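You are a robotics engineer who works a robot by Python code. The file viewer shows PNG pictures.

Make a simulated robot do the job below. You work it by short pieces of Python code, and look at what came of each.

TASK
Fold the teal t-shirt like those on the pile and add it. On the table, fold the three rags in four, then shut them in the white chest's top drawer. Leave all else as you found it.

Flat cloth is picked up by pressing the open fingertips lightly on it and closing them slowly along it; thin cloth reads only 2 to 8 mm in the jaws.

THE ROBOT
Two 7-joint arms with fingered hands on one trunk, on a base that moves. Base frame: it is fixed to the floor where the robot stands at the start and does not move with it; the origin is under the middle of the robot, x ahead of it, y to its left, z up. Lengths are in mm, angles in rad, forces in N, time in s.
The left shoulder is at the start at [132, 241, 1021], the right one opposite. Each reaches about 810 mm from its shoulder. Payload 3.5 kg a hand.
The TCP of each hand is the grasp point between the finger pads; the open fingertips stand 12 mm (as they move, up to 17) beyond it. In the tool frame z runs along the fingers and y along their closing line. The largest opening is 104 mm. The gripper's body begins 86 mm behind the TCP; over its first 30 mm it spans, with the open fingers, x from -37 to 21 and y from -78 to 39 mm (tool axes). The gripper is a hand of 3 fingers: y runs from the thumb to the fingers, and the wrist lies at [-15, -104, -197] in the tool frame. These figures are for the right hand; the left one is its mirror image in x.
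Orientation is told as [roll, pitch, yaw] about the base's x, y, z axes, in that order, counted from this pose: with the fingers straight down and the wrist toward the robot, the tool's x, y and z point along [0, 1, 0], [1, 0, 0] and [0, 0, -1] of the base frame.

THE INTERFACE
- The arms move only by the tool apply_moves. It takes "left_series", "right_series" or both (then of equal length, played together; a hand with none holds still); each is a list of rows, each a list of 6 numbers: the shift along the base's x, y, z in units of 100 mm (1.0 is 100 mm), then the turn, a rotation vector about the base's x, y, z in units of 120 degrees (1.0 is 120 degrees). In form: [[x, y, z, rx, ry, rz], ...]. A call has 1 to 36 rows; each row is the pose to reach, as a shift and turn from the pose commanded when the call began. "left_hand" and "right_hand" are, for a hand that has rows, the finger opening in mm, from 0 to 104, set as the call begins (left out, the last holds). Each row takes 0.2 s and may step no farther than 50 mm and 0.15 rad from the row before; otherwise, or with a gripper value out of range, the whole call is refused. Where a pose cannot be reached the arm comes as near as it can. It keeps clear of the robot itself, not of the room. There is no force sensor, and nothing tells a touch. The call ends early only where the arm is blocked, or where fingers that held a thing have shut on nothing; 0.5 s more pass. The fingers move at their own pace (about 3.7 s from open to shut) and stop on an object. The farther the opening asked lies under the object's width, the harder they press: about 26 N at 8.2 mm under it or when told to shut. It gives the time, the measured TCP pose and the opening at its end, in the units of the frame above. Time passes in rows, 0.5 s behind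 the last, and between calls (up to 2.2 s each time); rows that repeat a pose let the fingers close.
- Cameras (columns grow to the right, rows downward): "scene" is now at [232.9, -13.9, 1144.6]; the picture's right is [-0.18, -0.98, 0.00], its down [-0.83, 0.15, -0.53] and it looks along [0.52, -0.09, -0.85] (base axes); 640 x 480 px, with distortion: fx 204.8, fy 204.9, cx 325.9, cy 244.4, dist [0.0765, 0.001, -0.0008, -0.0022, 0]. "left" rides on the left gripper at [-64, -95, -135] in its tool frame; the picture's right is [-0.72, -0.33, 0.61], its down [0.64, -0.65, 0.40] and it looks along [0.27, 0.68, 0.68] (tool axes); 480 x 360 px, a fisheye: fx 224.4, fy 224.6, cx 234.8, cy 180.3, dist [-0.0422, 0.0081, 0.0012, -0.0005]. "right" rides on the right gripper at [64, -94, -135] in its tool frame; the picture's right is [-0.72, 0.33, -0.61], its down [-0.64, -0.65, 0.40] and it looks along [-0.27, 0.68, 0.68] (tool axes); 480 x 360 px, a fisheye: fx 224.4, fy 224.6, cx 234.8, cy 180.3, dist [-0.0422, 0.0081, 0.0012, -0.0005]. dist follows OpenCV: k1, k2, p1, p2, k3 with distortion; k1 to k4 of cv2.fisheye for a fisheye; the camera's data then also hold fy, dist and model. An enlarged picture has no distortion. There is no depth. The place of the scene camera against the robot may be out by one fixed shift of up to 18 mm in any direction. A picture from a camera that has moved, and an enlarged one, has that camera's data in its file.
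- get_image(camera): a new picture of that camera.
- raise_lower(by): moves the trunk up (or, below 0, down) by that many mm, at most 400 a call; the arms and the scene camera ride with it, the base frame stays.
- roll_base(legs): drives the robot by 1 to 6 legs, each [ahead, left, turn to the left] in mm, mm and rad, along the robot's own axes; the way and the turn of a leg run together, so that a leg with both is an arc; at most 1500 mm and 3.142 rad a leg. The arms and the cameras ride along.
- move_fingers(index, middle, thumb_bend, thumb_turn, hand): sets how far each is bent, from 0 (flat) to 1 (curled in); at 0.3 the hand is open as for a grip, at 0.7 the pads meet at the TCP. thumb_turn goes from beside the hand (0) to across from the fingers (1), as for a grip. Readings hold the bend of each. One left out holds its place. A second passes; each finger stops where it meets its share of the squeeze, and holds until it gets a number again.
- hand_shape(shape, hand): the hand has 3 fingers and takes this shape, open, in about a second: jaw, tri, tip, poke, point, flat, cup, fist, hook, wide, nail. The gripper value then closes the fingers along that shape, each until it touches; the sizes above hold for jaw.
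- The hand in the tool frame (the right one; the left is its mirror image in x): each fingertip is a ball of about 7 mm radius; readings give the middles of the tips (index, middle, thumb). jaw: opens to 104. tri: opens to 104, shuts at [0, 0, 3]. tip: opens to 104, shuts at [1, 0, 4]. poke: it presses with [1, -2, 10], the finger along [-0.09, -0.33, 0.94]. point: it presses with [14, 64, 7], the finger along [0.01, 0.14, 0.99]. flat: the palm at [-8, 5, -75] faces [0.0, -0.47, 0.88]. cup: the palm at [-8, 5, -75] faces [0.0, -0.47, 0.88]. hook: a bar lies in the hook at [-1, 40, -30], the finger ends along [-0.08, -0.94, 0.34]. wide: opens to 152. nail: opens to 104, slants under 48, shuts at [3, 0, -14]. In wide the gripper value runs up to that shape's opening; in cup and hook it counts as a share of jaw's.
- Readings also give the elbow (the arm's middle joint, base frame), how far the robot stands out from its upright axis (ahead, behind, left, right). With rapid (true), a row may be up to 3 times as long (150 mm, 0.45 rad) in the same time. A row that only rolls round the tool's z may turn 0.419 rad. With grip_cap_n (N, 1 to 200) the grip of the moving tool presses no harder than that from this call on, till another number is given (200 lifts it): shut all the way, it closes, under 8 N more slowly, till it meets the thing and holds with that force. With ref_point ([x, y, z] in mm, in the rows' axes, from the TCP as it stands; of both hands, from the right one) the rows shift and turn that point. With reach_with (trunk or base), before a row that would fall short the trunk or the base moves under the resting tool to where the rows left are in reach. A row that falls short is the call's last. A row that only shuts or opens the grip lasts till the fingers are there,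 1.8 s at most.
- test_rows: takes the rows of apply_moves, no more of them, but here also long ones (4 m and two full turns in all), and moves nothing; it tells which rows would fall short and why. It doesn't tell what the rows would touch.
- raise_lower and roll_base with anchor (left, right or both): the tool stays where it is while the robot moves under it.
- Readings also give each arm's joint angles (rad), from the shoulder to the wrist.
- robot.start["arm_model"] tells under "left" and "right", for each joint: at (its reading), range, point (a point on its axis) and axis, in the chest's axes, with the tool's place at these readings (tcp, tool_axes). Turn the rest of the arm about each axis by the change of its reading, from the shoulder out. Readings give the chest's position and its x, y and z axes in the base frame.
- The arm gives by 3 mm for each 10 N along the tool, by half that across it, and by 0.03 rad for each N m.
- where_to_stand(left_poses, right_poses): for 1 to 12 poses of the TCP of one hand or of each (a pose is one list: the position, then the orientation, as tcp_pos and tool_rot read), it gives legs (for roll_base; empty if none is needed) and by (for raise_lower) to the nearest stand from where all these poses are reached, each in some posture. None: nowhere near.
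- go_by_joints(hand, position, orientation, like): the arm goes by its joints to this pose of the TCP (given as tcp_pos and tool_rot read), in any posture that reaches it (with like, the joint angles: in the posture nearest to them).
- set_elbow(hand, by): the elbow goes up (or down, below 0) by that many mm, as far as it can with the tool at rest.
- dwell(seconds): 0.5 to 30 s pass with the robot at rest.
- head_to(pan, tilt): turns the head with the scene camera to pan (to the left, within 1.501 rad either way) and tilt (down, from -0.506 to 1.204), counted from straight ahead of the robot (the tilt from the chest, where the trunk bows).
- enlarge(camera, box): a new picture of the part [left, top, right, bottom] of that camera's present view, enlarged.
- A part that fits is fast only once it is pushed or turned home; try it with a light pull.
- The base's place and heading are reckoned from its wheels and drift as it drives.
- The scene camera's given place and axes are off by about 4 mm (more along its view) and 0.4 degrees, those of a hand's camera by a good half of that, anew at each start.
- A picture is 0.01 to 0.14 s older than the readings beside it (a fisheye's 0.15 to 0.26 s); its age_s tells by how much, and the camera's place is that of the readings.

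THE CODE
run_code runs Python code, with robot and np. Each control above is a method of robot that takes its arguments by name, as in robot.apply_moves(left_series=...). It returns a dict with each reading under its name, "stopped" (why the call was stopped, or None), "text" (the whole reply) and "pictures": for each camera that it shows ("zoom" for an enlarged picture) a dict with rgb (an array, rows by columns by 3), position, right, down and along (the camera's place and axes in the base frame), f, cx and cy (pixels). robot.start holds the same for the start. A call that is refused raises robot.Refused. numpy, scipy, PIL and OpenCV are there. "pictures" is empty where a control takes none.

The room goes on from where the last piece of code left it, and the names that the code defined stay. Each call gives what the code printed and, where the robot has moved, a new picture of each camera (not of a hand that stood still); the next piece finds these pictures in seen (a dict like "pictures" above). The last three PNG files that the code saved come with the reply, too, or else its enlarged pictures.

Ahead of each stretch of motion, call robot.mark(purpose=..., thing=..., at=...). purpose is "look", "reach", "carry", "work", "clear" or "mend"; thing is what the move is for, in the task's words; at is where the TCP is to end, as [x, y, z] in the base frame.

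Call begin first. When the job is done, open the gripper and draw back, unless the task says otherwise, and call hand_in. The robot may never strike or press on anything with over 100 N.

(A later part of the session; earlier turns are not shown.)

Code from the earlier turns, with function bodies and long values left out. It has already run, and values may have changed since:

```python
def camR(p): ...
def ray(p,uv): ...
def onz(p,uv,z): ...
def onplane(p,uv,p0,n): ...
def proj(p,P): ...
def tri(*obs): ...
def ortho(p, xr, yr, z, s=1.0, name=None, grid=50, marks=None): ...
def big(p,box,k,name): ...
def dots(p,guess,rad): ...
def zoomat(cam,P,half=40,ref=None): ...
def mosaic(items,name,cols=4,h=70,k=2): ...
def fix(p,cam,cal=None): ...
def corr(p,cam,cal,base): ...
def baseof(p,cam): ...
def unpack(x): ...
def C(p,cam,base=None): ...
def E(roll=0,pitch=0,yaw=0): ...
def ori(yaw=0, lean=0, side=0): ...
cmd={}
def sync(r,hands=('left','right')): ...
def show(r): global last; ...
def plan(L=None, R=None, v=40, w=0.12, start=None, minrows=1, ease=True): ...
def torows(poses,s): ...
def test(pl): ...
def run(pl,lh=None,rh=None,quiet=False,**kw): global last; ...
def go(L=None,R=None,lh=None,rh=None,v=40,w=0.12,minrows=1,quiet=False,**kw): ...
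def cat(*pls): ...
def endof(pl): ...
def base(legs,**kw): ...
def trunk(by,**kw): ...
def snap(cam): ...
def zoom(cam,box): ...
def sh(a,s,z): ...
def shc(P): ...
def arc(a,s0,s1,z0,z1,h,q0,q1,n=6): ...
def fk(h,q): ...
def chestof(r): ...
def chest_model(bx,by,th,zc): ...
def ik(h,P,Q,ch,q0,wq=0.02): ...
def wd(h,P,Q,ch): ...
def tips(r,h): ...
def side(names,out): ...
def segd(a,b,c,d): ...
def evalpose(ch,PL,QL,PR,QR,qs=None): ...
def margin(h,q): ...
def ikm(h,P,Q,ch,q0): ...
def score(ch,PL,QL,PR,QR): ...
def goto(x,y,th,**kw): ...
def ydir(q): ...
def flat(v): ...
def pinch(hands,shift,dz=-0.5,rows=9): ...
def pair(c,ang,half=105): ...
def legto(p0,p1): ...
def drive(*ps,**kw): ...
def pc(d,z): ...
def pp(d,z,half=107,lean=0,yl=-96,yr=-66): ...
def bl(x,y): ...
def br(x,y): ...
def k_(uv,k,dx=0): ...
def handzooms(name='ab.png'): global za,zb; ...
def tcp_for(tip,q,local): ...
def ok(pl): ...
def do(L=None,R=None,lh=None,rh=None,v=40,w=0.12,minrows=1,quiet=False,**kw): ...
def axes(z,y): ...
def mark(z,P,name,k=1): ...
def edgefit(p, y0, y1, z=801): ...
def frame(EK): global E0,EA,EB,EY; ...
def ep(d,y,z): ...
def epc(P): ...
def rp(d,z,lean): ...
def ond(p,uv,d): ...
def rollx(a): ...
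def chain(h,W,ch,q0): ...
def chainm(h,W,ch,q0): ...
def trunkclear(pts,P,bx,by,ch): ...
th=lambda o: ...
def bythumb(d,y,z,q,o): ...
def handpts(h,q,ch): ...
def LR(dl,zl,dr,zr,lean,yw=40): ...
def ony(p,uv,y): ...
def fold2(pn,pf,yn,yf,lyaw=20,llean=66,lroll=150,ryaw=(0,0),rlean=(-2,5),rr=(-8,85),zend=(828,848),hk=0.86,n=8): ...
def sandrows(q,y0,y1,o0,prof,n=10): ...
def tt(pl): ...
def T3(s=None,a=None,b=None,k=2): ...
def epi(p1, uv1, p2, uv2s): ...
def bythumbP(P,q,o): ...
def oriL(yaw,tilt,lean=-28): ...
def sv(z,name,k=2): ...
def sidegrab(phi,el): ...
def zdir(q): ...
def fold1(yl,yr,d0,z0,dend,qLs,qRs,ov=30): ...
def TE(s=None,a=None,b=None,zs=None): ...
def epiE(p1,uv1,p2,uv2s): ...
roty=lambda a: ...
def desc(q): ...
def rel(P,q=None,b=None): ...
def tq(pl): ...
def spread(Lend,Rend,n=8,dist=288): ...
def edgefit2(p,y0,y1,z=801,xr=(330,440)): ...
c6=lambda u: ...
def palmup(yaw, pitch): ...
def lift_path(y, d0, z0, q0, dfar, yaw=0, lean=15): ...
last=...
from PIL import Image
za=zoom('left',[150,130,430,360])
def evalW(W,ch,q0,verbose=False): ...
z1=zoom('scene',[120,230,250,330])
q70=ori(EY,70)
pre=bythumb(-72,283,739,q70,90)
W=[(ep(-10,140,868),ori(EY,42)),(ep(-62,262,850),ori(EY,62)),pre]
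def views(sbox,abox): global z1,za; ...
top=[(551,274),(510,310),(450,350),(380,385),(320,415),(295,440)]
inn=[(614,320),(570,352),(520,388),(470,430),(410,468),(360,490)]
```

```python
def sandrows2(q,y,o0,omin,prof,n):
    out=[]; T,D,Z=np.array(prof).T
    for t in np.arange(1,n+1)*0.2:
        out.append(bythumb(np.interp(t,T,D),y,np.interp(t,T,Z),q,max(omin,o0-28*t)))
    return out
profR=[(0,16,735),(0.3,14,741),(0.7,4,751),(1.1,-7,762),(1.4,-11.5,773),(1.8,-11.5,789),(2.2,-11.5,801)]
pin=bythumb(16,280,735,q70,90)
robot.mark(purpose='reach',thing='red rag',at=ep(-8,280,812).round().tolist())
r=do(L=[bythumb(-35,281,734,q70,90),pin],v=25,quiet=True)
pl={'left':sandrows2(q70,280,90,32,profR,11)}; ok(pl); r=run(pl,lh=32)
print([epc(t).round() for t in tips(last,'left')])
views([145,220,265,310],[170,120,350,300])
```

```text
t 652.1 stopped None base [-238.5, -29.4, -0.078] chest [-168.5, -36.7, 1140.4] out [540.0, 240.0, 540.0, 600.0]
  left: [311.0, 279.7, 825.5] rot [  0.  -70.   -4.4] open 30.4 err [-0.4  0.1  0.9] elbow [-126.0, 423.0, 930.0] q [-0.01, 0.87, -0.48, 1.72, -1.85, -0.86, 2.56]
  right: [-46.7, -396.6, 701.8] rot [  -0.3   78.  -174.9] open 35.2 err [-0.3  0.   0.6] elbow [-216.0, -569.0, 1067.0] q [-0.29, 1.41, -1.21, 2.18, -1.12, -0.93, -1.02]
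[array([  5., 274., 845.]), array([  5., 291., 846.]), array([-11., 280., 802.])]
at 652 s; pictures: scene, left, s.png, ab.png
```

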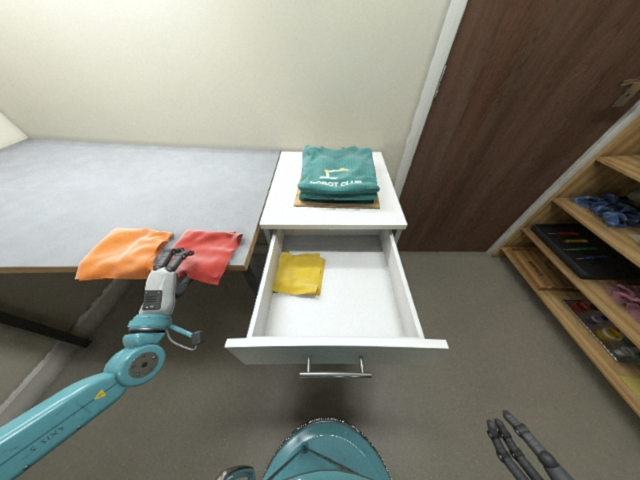

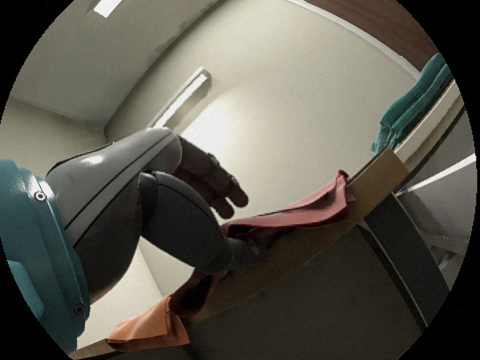

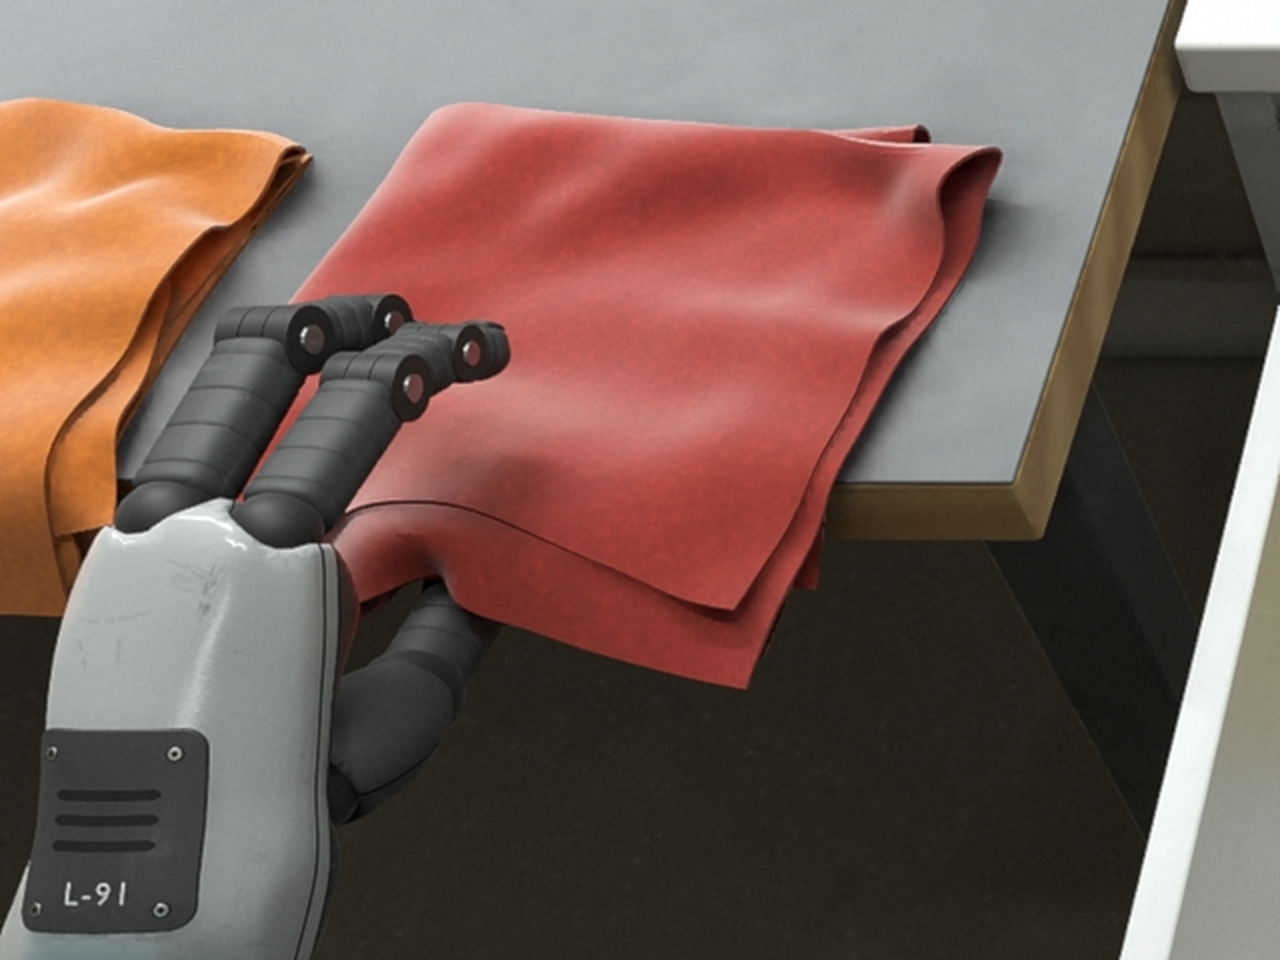

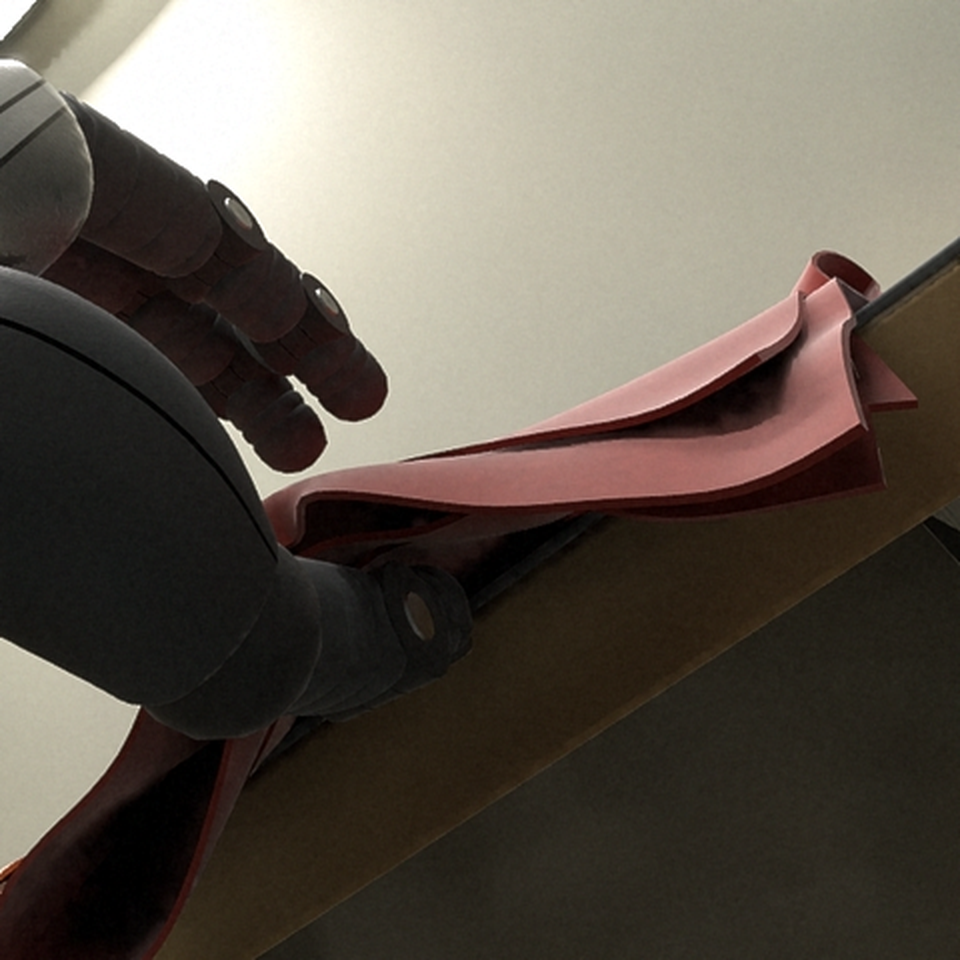

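```python
def bright(cam,box,name,g=0.45):
    z=zoom(cam,box); im=(255*(z['rgb']/255.)**g).astype(np.uint8)
    Image.fromarray(im).resize((im.shape[1]*2,im.shape[0]*2),Image.LANCZOS).save(name); return z
zb=bright('left',[200,205,300,285],'ab.png')
```

```text
at 652 s; pictures: ab.png
```

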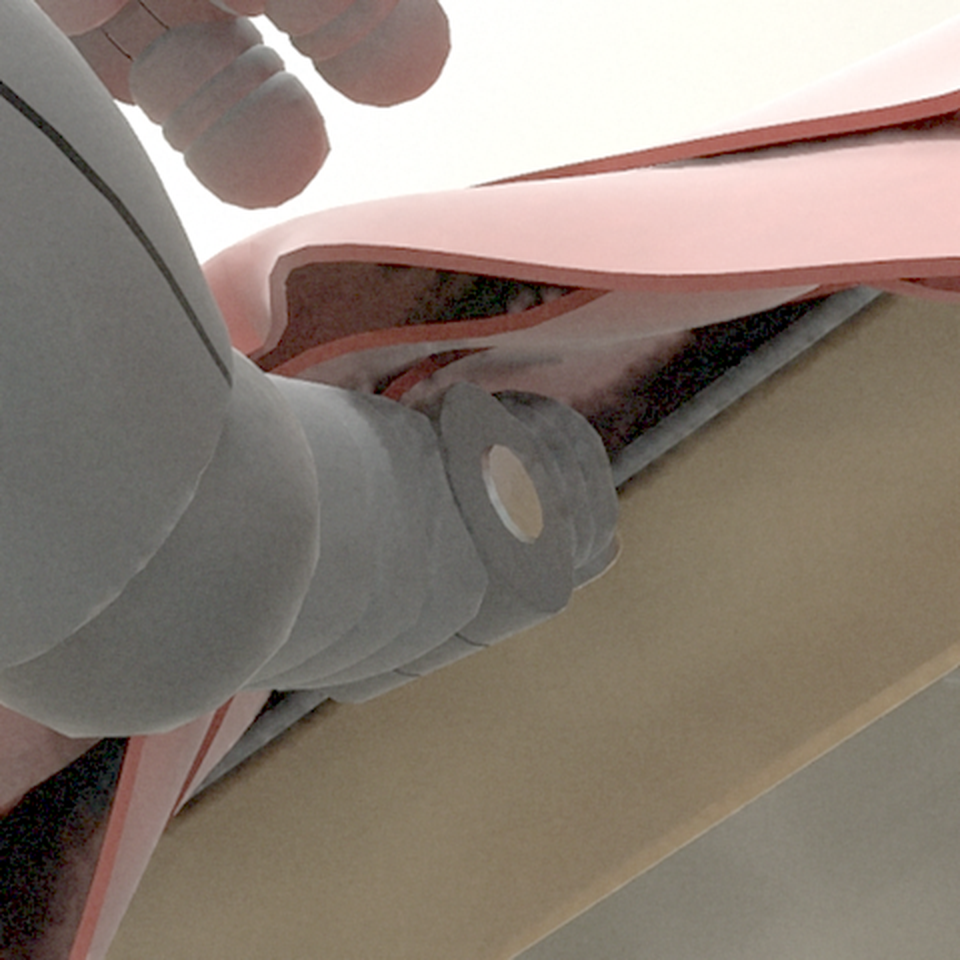

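```python
profR2=[(0,-11.5,801),(0.3,-11,811),(0.7,-4,814),(1.2,-4,815),(2,-4,815)]
pl={'left':sandrows2(q70,280,31,0,profR2,8)}; ok(pl); r=run(pl,lh=0)
print([epc(t).round() for t in tips(last,'left')],last['left_fingertips'])
views([145,220,265,310],[170,120,350,300])
zb=bright('left',[200,185,300,265],'b.png')
```

```text
t 654.2 stopped None base [-238.5, -29.4, -0.078] chest [-168.4, -36.7, 1140.4] out [540.0, 240.0, 540.0, 600.0]
  left: [313.5, 279.9, 824.6] rot [  0.  -70.   -4.4] open 0.0 err [0.1 0.5 1.1] elbow [-124.0, 422.0, 930.0] q [0.0, 0.86, -0.48, 1.71, -1.85, -0.86, 2.57]
  right: [-46.7, -396.6, 701.8] rot [  -0.2   77.9 -174.9] open 35.2 err [-0.3  0.   0.6] elbow [-216.0, -569.0, 1067.0] q [-0.29, 1.42, -1.21, 2.18, -1.12, -0.93, -1.02]
[array([  1., 273., 825.]), array([  2., 286., 828.]), array([ -4., 281., 813.])] [[-7.1, 1.7, 4.6], [5.8, 5.3, 5.0], [0.0, -10.9, 4.2]]
at 654 s; pictures: scene, left, s.png, ab.png, b.png
```

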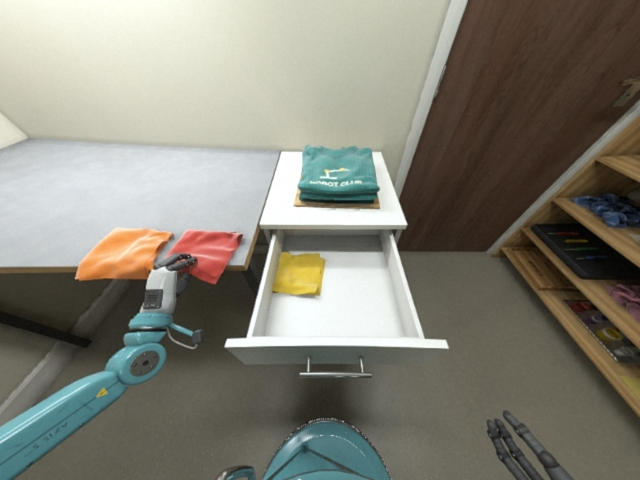

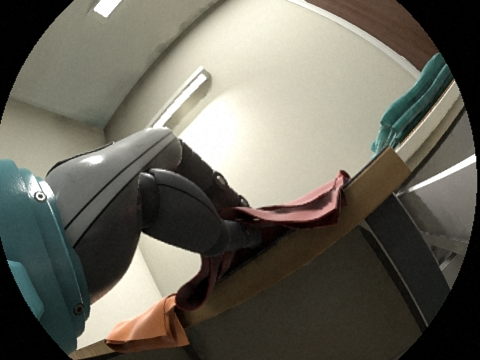

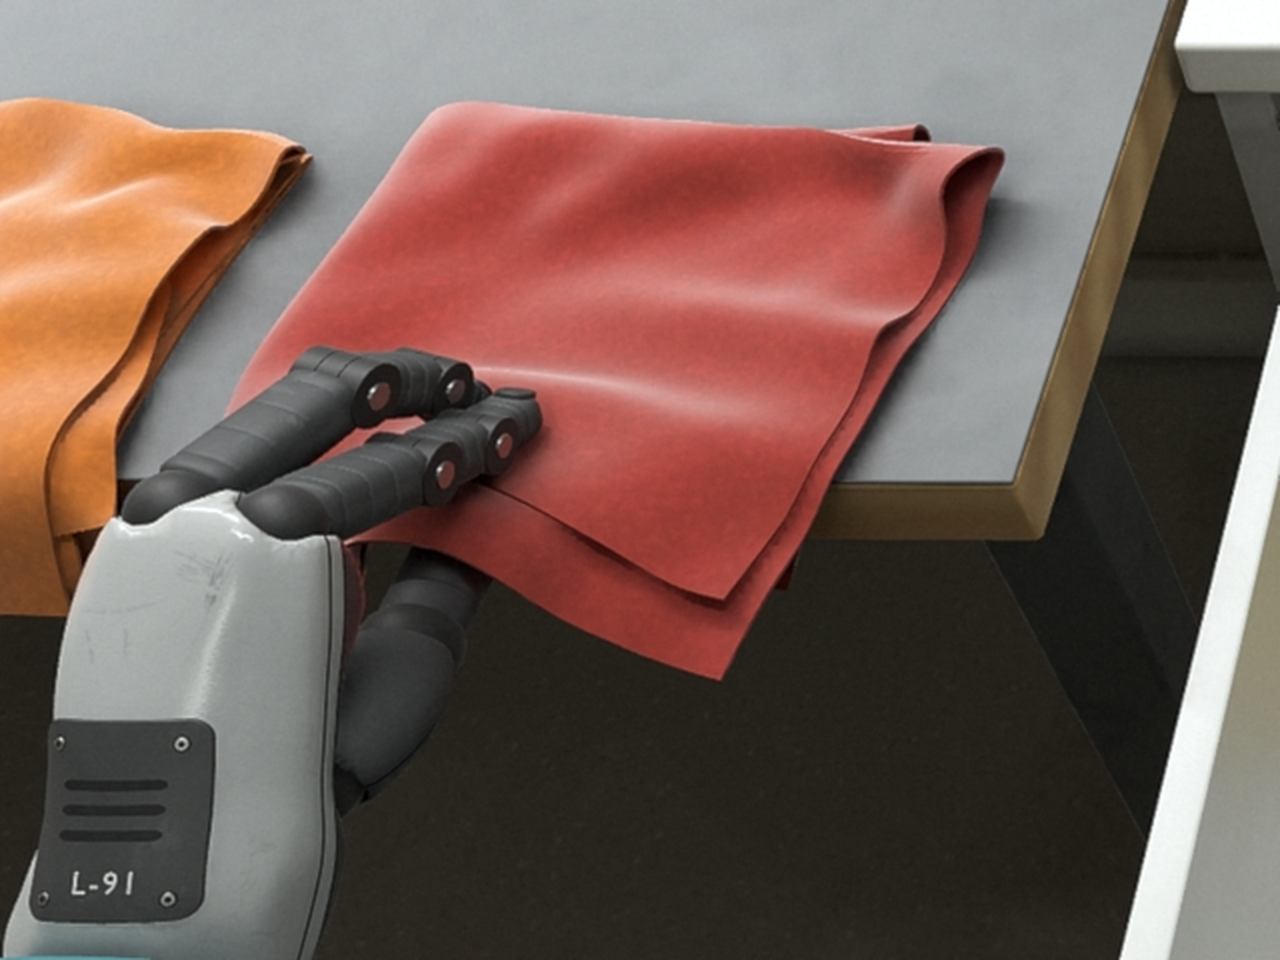

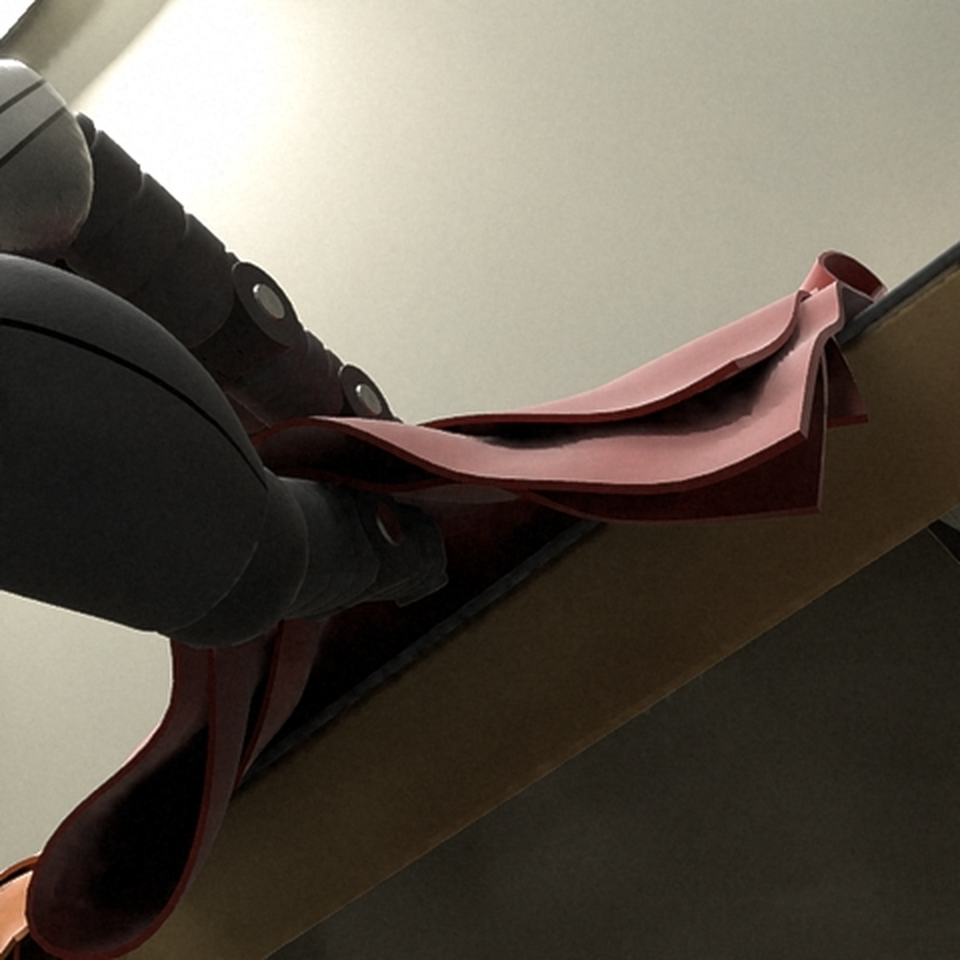

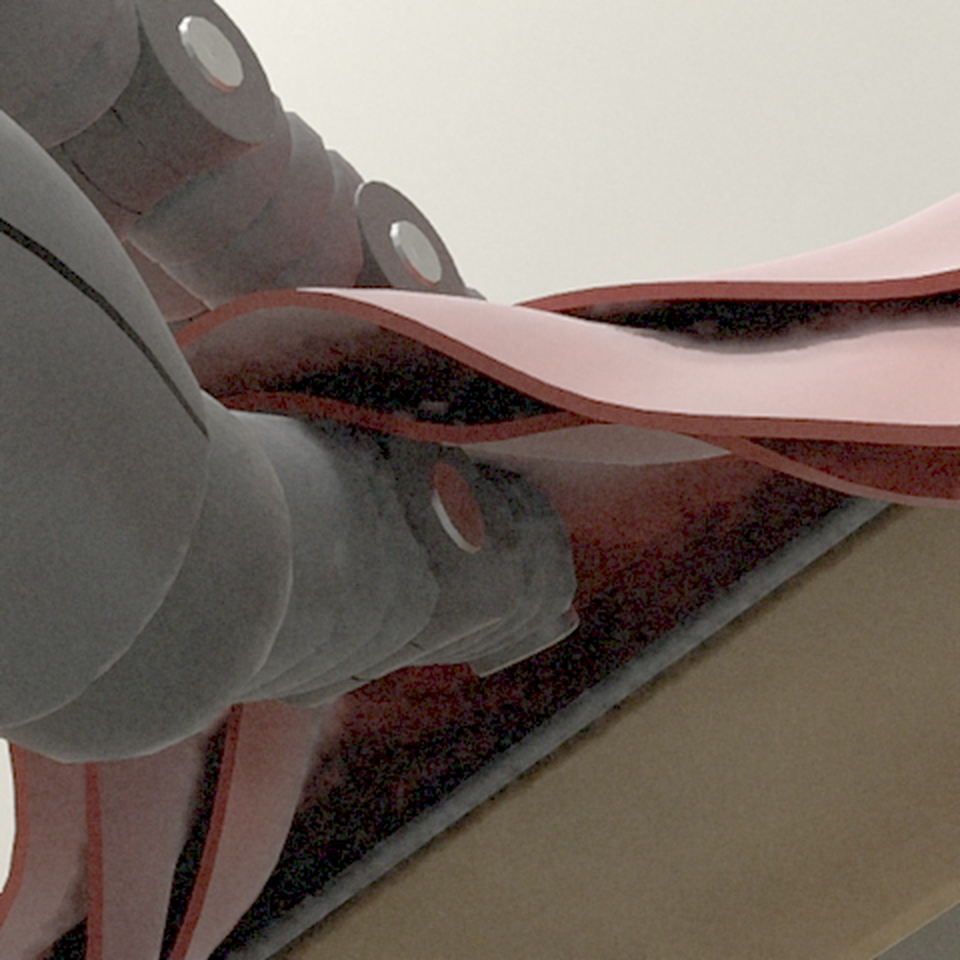

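```python
P0=epc(cmd['left'][0]); print(P0.round())
W=[(ep(8,280,862),ori(EY,64)),(ep(38,279,906),ori(EY,55)),(ep(76,274,940),ori(EY,45)),(ep(88,250,985),ori(EY,38))]
print(evalW(W,chestof(last),np.array(last['left_joint angles']),True)[:2])
robot.mark(purpose='carry',thing='red rag',at=ep(100,-180,672).round().tolist())
r=do(L=W,v=18,w=0.08)
print(last['left_fingertips'])
views([120,170,280,290],[170,150,410,360])
```

```text
[ -4. 280. 824.]
   [-0.02, 0.97, -0.4, 1.91, -1.52, -0.72, 2.32] 0.6 [-450.  409.  956.] [-215.  295.  855.]
   [0.12, 1.09, -0.38, 2.05, -0.88, -0.62, 1.85] 0.46 [-422.  429.  988.] [-184.  294.  934.]
   [0.38, 1.05, -0.36, 2.05, -0.11, -0.64, 1.17] 0.46 [-382.  423.  987.] [-137.  289. 1006.]
   [0.65, 1.0, -0.41, 2.08, 0.28, -0.91, 0.86] 0.43 [-338.  414.  994.] [-116.  265. 1076.]
([0.6, 0.46, 0.46, 0.43], [0.97, 1.09, 1.05, 1.0])
t 656.8 stopped None base [-238.5, -29.4, -0.078] chest [-168.4, -36.8, 1140.3] out [640.0, 240.0, 580.0, 600.0]
  left: [401.9, 242.3, 985.7] rot [  0.4 -37.9  -4.5] open 0.0 err [-0.9  0.3  0.7] elbow [-5.0, 459.0, 1038.0] q [0.84, 1.14, -0.69, 2.09, 0.22, -0.88, 1.09]
  right: [-46.7, -396.7, 701.7] rot [  -0.3   77.9 -174.9] open 35.2 err [-0.3 -0.1  0.5] elbow [-216.0, -569.0, 1067.0] q [-0.29, 1.42, -1.21, 2.18, -1.12, -0.93, -1.02]
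[[-7.1, 1.7, 4.6], [5.8, 5.3, 5.0], [0.0, -10.9, 4.2]]
at 657 s; pictures: scene, left, s.png, ab.png
```

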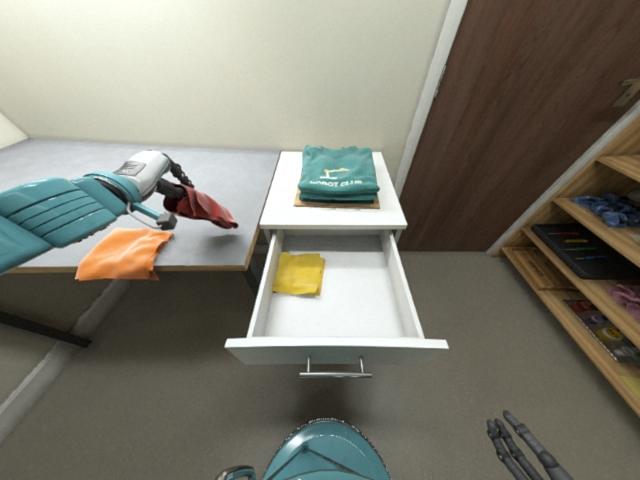

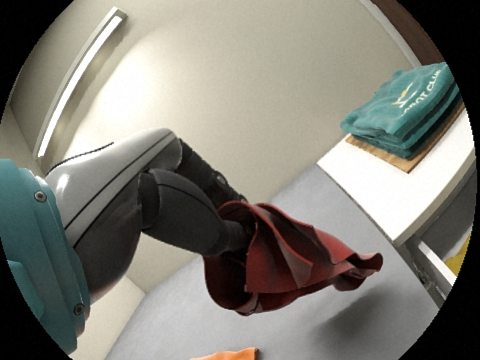

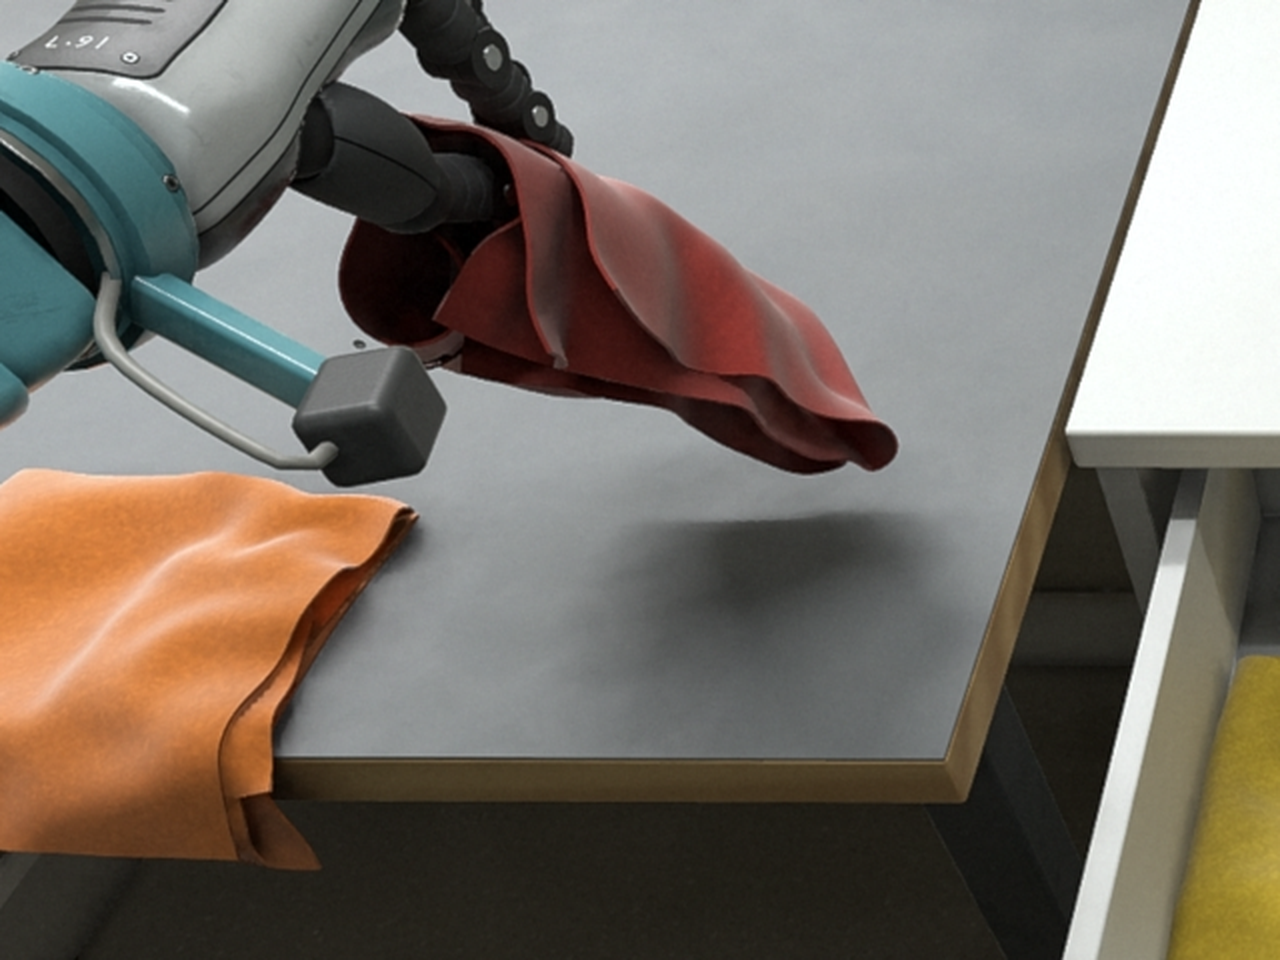

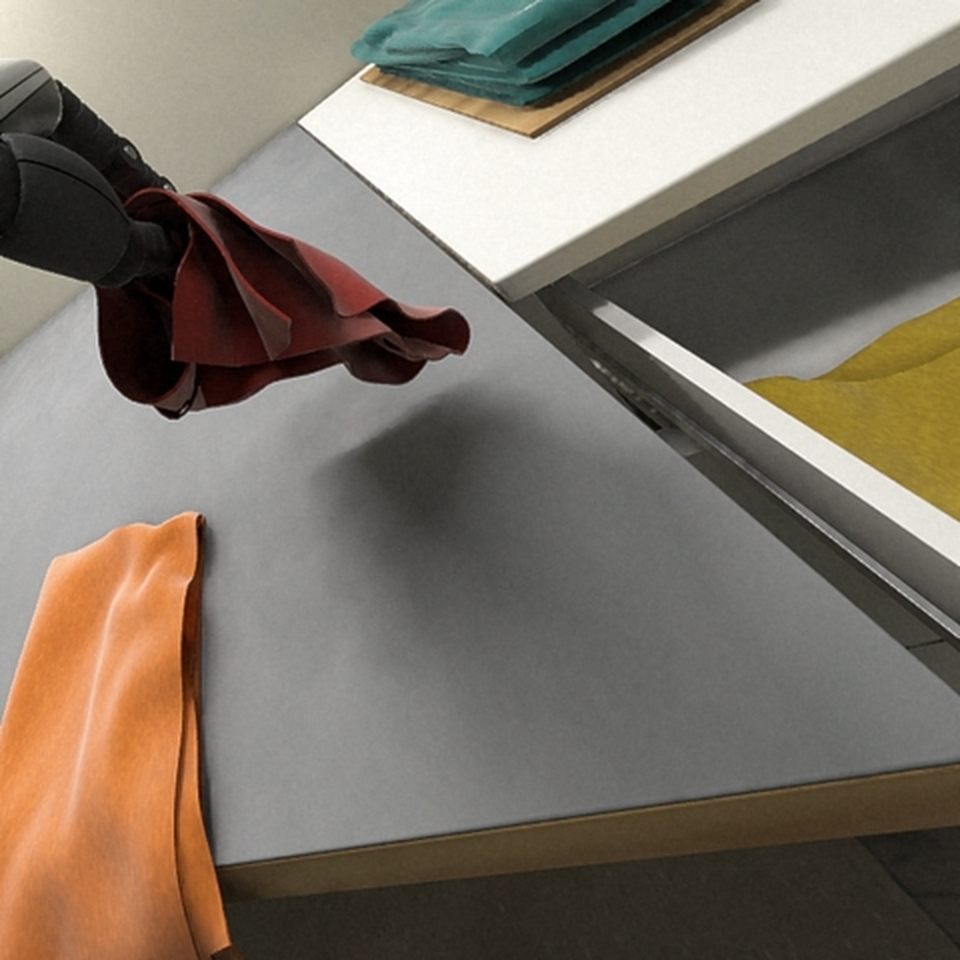

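```python
W=[(ep(55,110,980),ori(EY,30)),(ep(0,-70,955),ori(EY-3,20)),(ep(-38,-178,925),ori(EY-5,15))]
print(evalW(W,chestof(last),np.array(last['left_joint angles']),True)[:2])
ch2=chest_model(*last['robot x, y, heading'],1040)
print(evalW([(ep(-38,-178,825),ori(EY-5,15)),(ep(-40,-178,800),ori(EY-5,15)),(ep(103,-190,672),ori(EY-5,16)),(ep(138,-170,675),ori(EY-5,16))],ch2,np.array([1.5,0.2,-1.8,2.0,0,-1.5,1.5]),True)[:2])
r=do(L=W,v=[28,32,22],quiet=True)
r=trunk(-100)
print(epc(cmd['left'][0]).round())
views([310,220,430,330],[170,150,410,360])
```

```text
[1.09, 0.79, -0.93, 2.22, 0.2, -1.42, 1.1] 0.29 [-249.  363. 1007.] [-134.  125. 1099.]
   [1.76, 0.31, -1.68, 2.06, 0.53, -1.62, 1.72] 0.38 [-143.  231. 1134.] [-165.  -46. 1105.]
   [1.85, -0.07, -1.8, 1.8, 0.72, -1.56, 1.89] 0.33 [-141.  117. 1158.] [-188. -150. 1089.]
([0.29, 0.38, 0.33], [0.79, 0.31, -0.07])
   [2.06, -0.13, -1.85, 1.89, 0.81, -1.59, 2.03] 0.27 [-112.  103. 1081.] [-188. -150.  989.]
   [1.98, -0.14, -1.88, 1.88, 0.74, -1.61, 2.04] 0.27 [-109.  101. 1057.] [-190. -150.  964.]
   [1.36, -0.15, -1.57, 1.11, 0.14, -1.19, 1.48] 0.25 [-148.   94.  889.] [ -50. -161.  833.]
   [1.4, -0.14, -1.57, 1.01, 0.2, -1.08, 1.43] 0.27 [-141.  100.  900.] [ -15. -141.  836.]
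([0.27, 0.27, 0.25, 0.27], [-0.13, -0.14, -0.15, -0.14])
t 663.9 stopped the arm was blocked; the commanded pose is now the measured one base [-238.5, -29.4, -0.078] chest [-129.6, -39.9, 1042.3] out [530.0, 240.0, 300.0, 600.0]
  left: [244.0, -173.4, 828.3] rot [ -0.1 -14.6  -9.3] open 0.0 err [0. 0. 0.] elbow [76.0, 80.0, 813.0] q [0.92, -0.27, -1.05, 1.9, -0.36, -1.91, 0.83]
  right: [-47.0, -396.5, 603.1] rot [  -0.3   77.4 -175. ] open 35.2 err [0. 0. 0.] elbow [-196.0, -569.0, 968.0] q [-0.44, 1.39, -1.05, 2.17, -1.23, -0.97, -0.98]
[ -36. -177.  828.]
at 664 s; pictures: scene, right, left, s.png, ab.png
```

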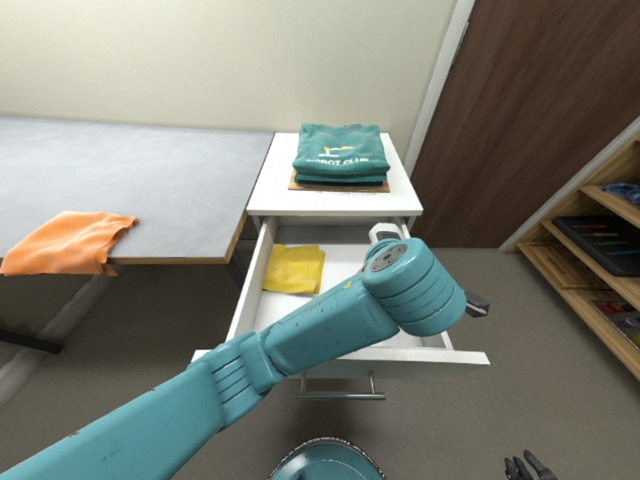

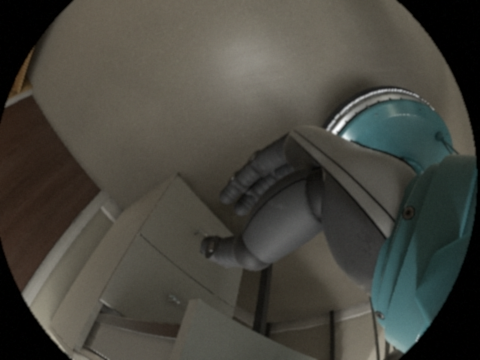

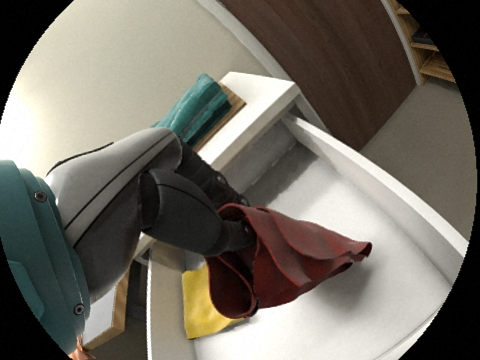

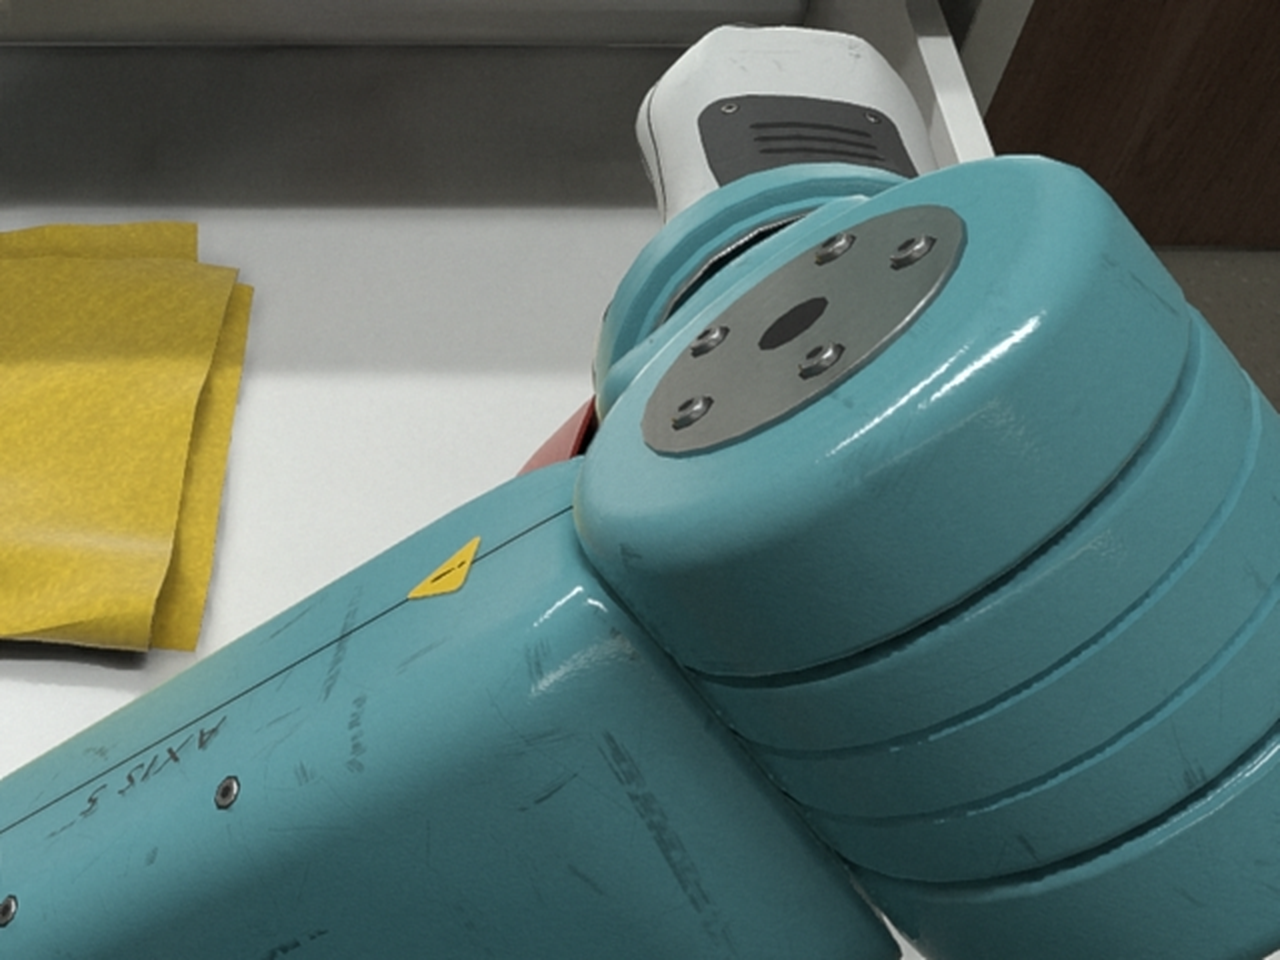

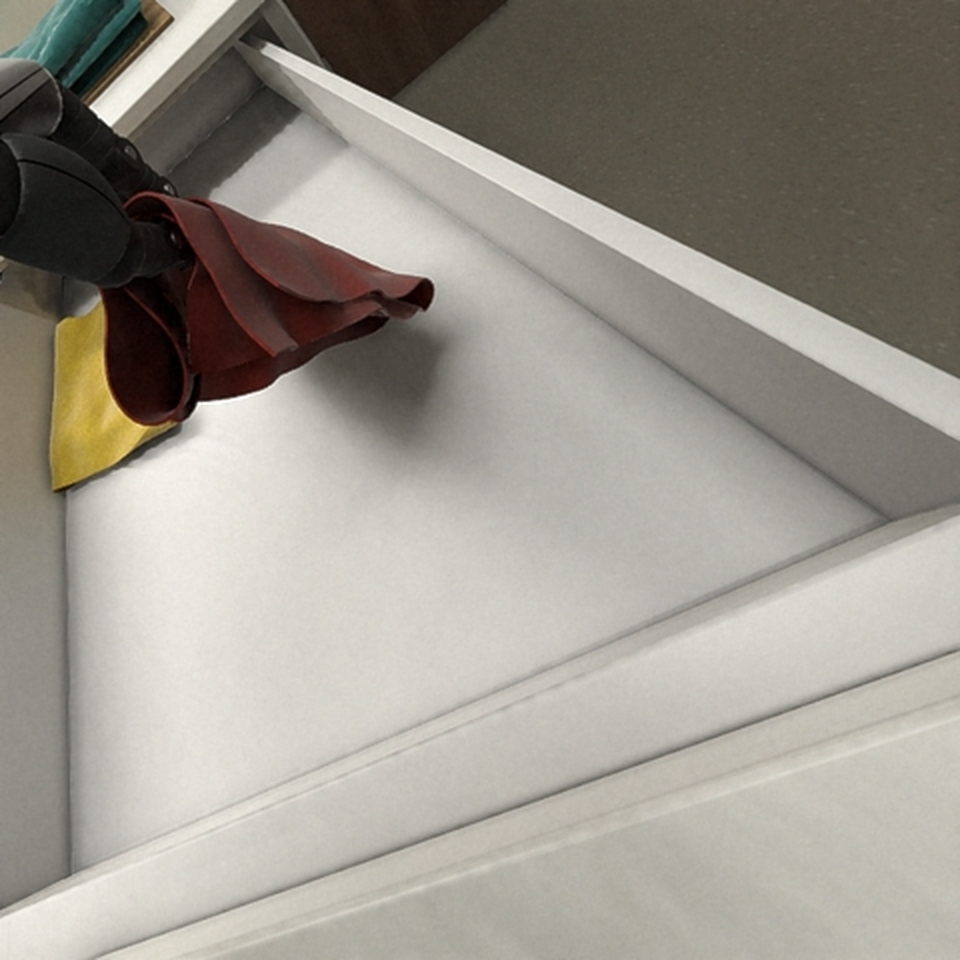

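```python
print(last['text'][:400]); print(epc(last['left_elbow']).round())
robot.mark(purpose='mend',thing='left elbow off the drawer front',at=cmd['left'][0].round().tolist())
r=robot.set_elbow(hand='left',by=200); last=r; show(r); print(epc(r['left_elbow']).round())
views([270,220,430,340],[170,150,410,360])
```

```text
t: 663.9
left_tcp_pos: [244.0, -173.4, 828.3]
left_tool_rot: [-0.002, -0.255, -0.162]
left_opening: 0.0
left_shape: jaw
left_bend: [0.7, 0.7, 0.7, 1.0]
left_fingertips: [[-7.1, 1.7, 4.6], [5.8, 5.3, 5.0], [0.0, -10.9, 4.2]]
left_joint angles: [0.916, -0.271, -1.051, 1.901, -0.365, -1.911, 0.831]
left_elbow: [76.0, 80.0, 813.0]
right_tcp_pos: [-47.0, -396.5, 603.1]
right_tool_rot: [-0.005, 1.351, -
[-225.   62.  813.]
t 665.3 stopped stopped (left hand): the arm was blocked; the commanded pose is now the measured one base [-238.5, -29.4, -0.078] chest [-129.2, -39.9, 1041.5] out [530.0, 240.0, 300.0, 600.0]
  left: [244.0, -173.6, 827.9] rot [ -0.1 -14.6  -9.4] open 0.0 err [ 0.  -0.2 -0.4] elbow [92.0, 87.0, 821.0] q [0.98, -0.24, -1.09, 1.9, -0.29, -1.94, 0.9]
  right: [-46.9, -396.6, 603.2] rot [  -0.4   77.4 -175. ] open 35.2 err [ 0.1 -0.1  0.1] elbow [-195.0, -569.0, 968.0] q [-0.44, 1.39, -1.05, 2.17, -1.23, -0.98, -0.98]
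[-209.   70.  821.]
at 666 s; pictures: scene, s.png, ab.png
```

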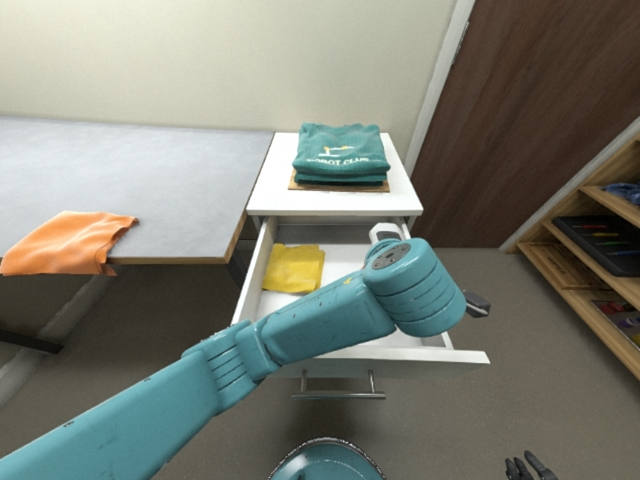

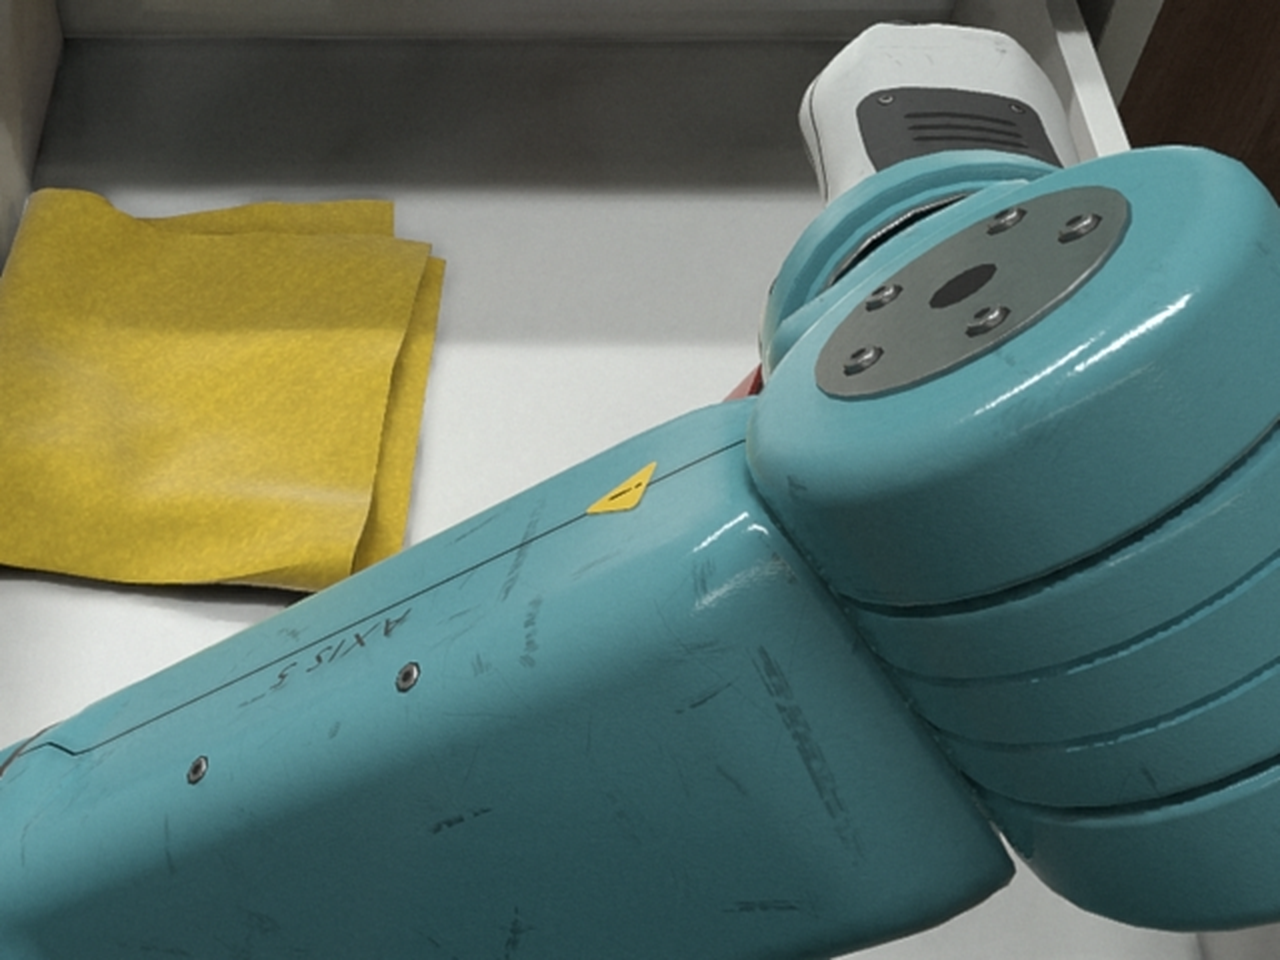

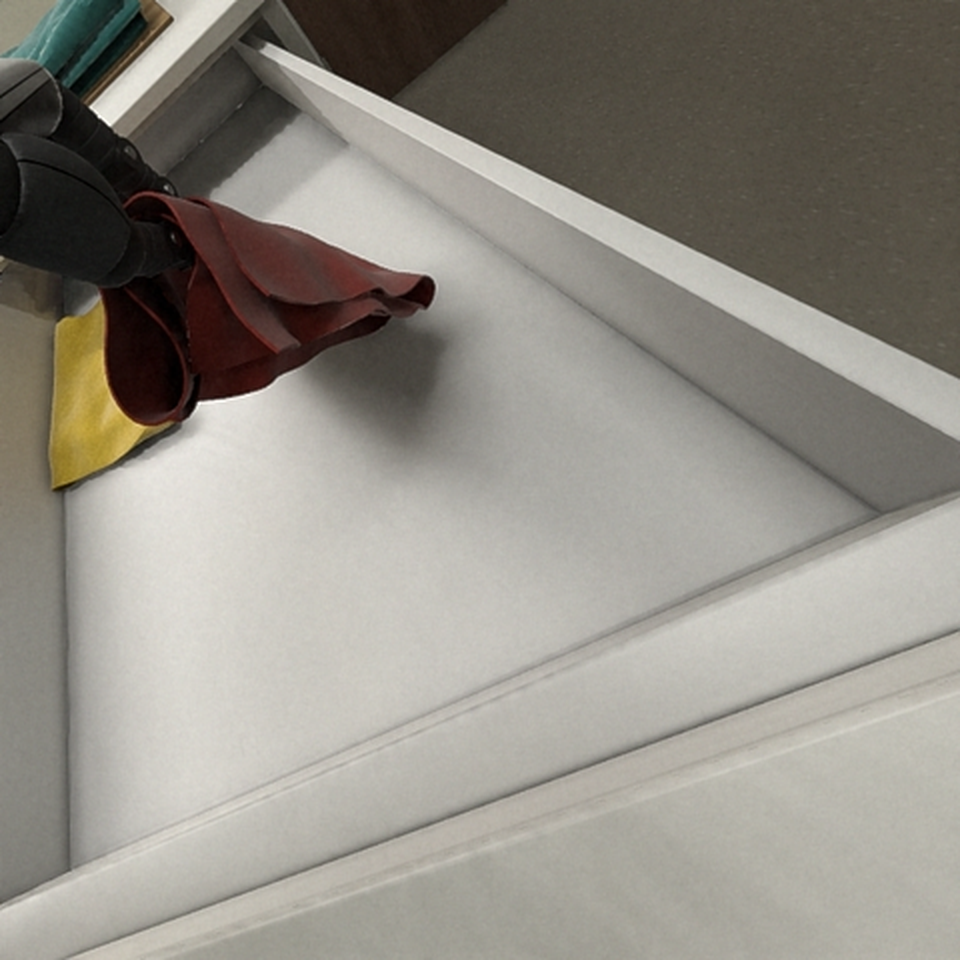

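```python
sync(last)
robot.mark(purpose='mend',thing='left elbow off the drawer front',at=(cmd['left'][0]+[0,0,60]).round().tolist())
r=trunk(60); print(epc(r['left_elbow']).round(), epc(cmd['left'][0]).round())
```

```text
t 666.9 stopped None base [-238.4, -29.4, -0.078] chest [-153.6, -38.0, 1101.9] out [530.0, 240.0, 300.0, 600.0]
  left: [245.0, -173.5, 886.2] rot [  0.1 -14.9  -9.2] open 0.0 err [0. 0. 0.] elbow [158.0, 131.0, 987.0] q [1.41, -0.06, -1.42, 1.83, 0.28, -1.86, 1.46]
  right: [-45.8, -396.6, 662.1] rot [  -0.4   77.4 -175. ] open 35.2 err [0. 0. 0.] elbow [-217.0, -568.0, 1029.0] q [-0.51, 1.39, -0.96, 2.18, -1.15, -0.91, -1.03]
[-147.  119.  987.] [ -35. -177.  886.]
at 667 s; pictures: scene, right, left
```

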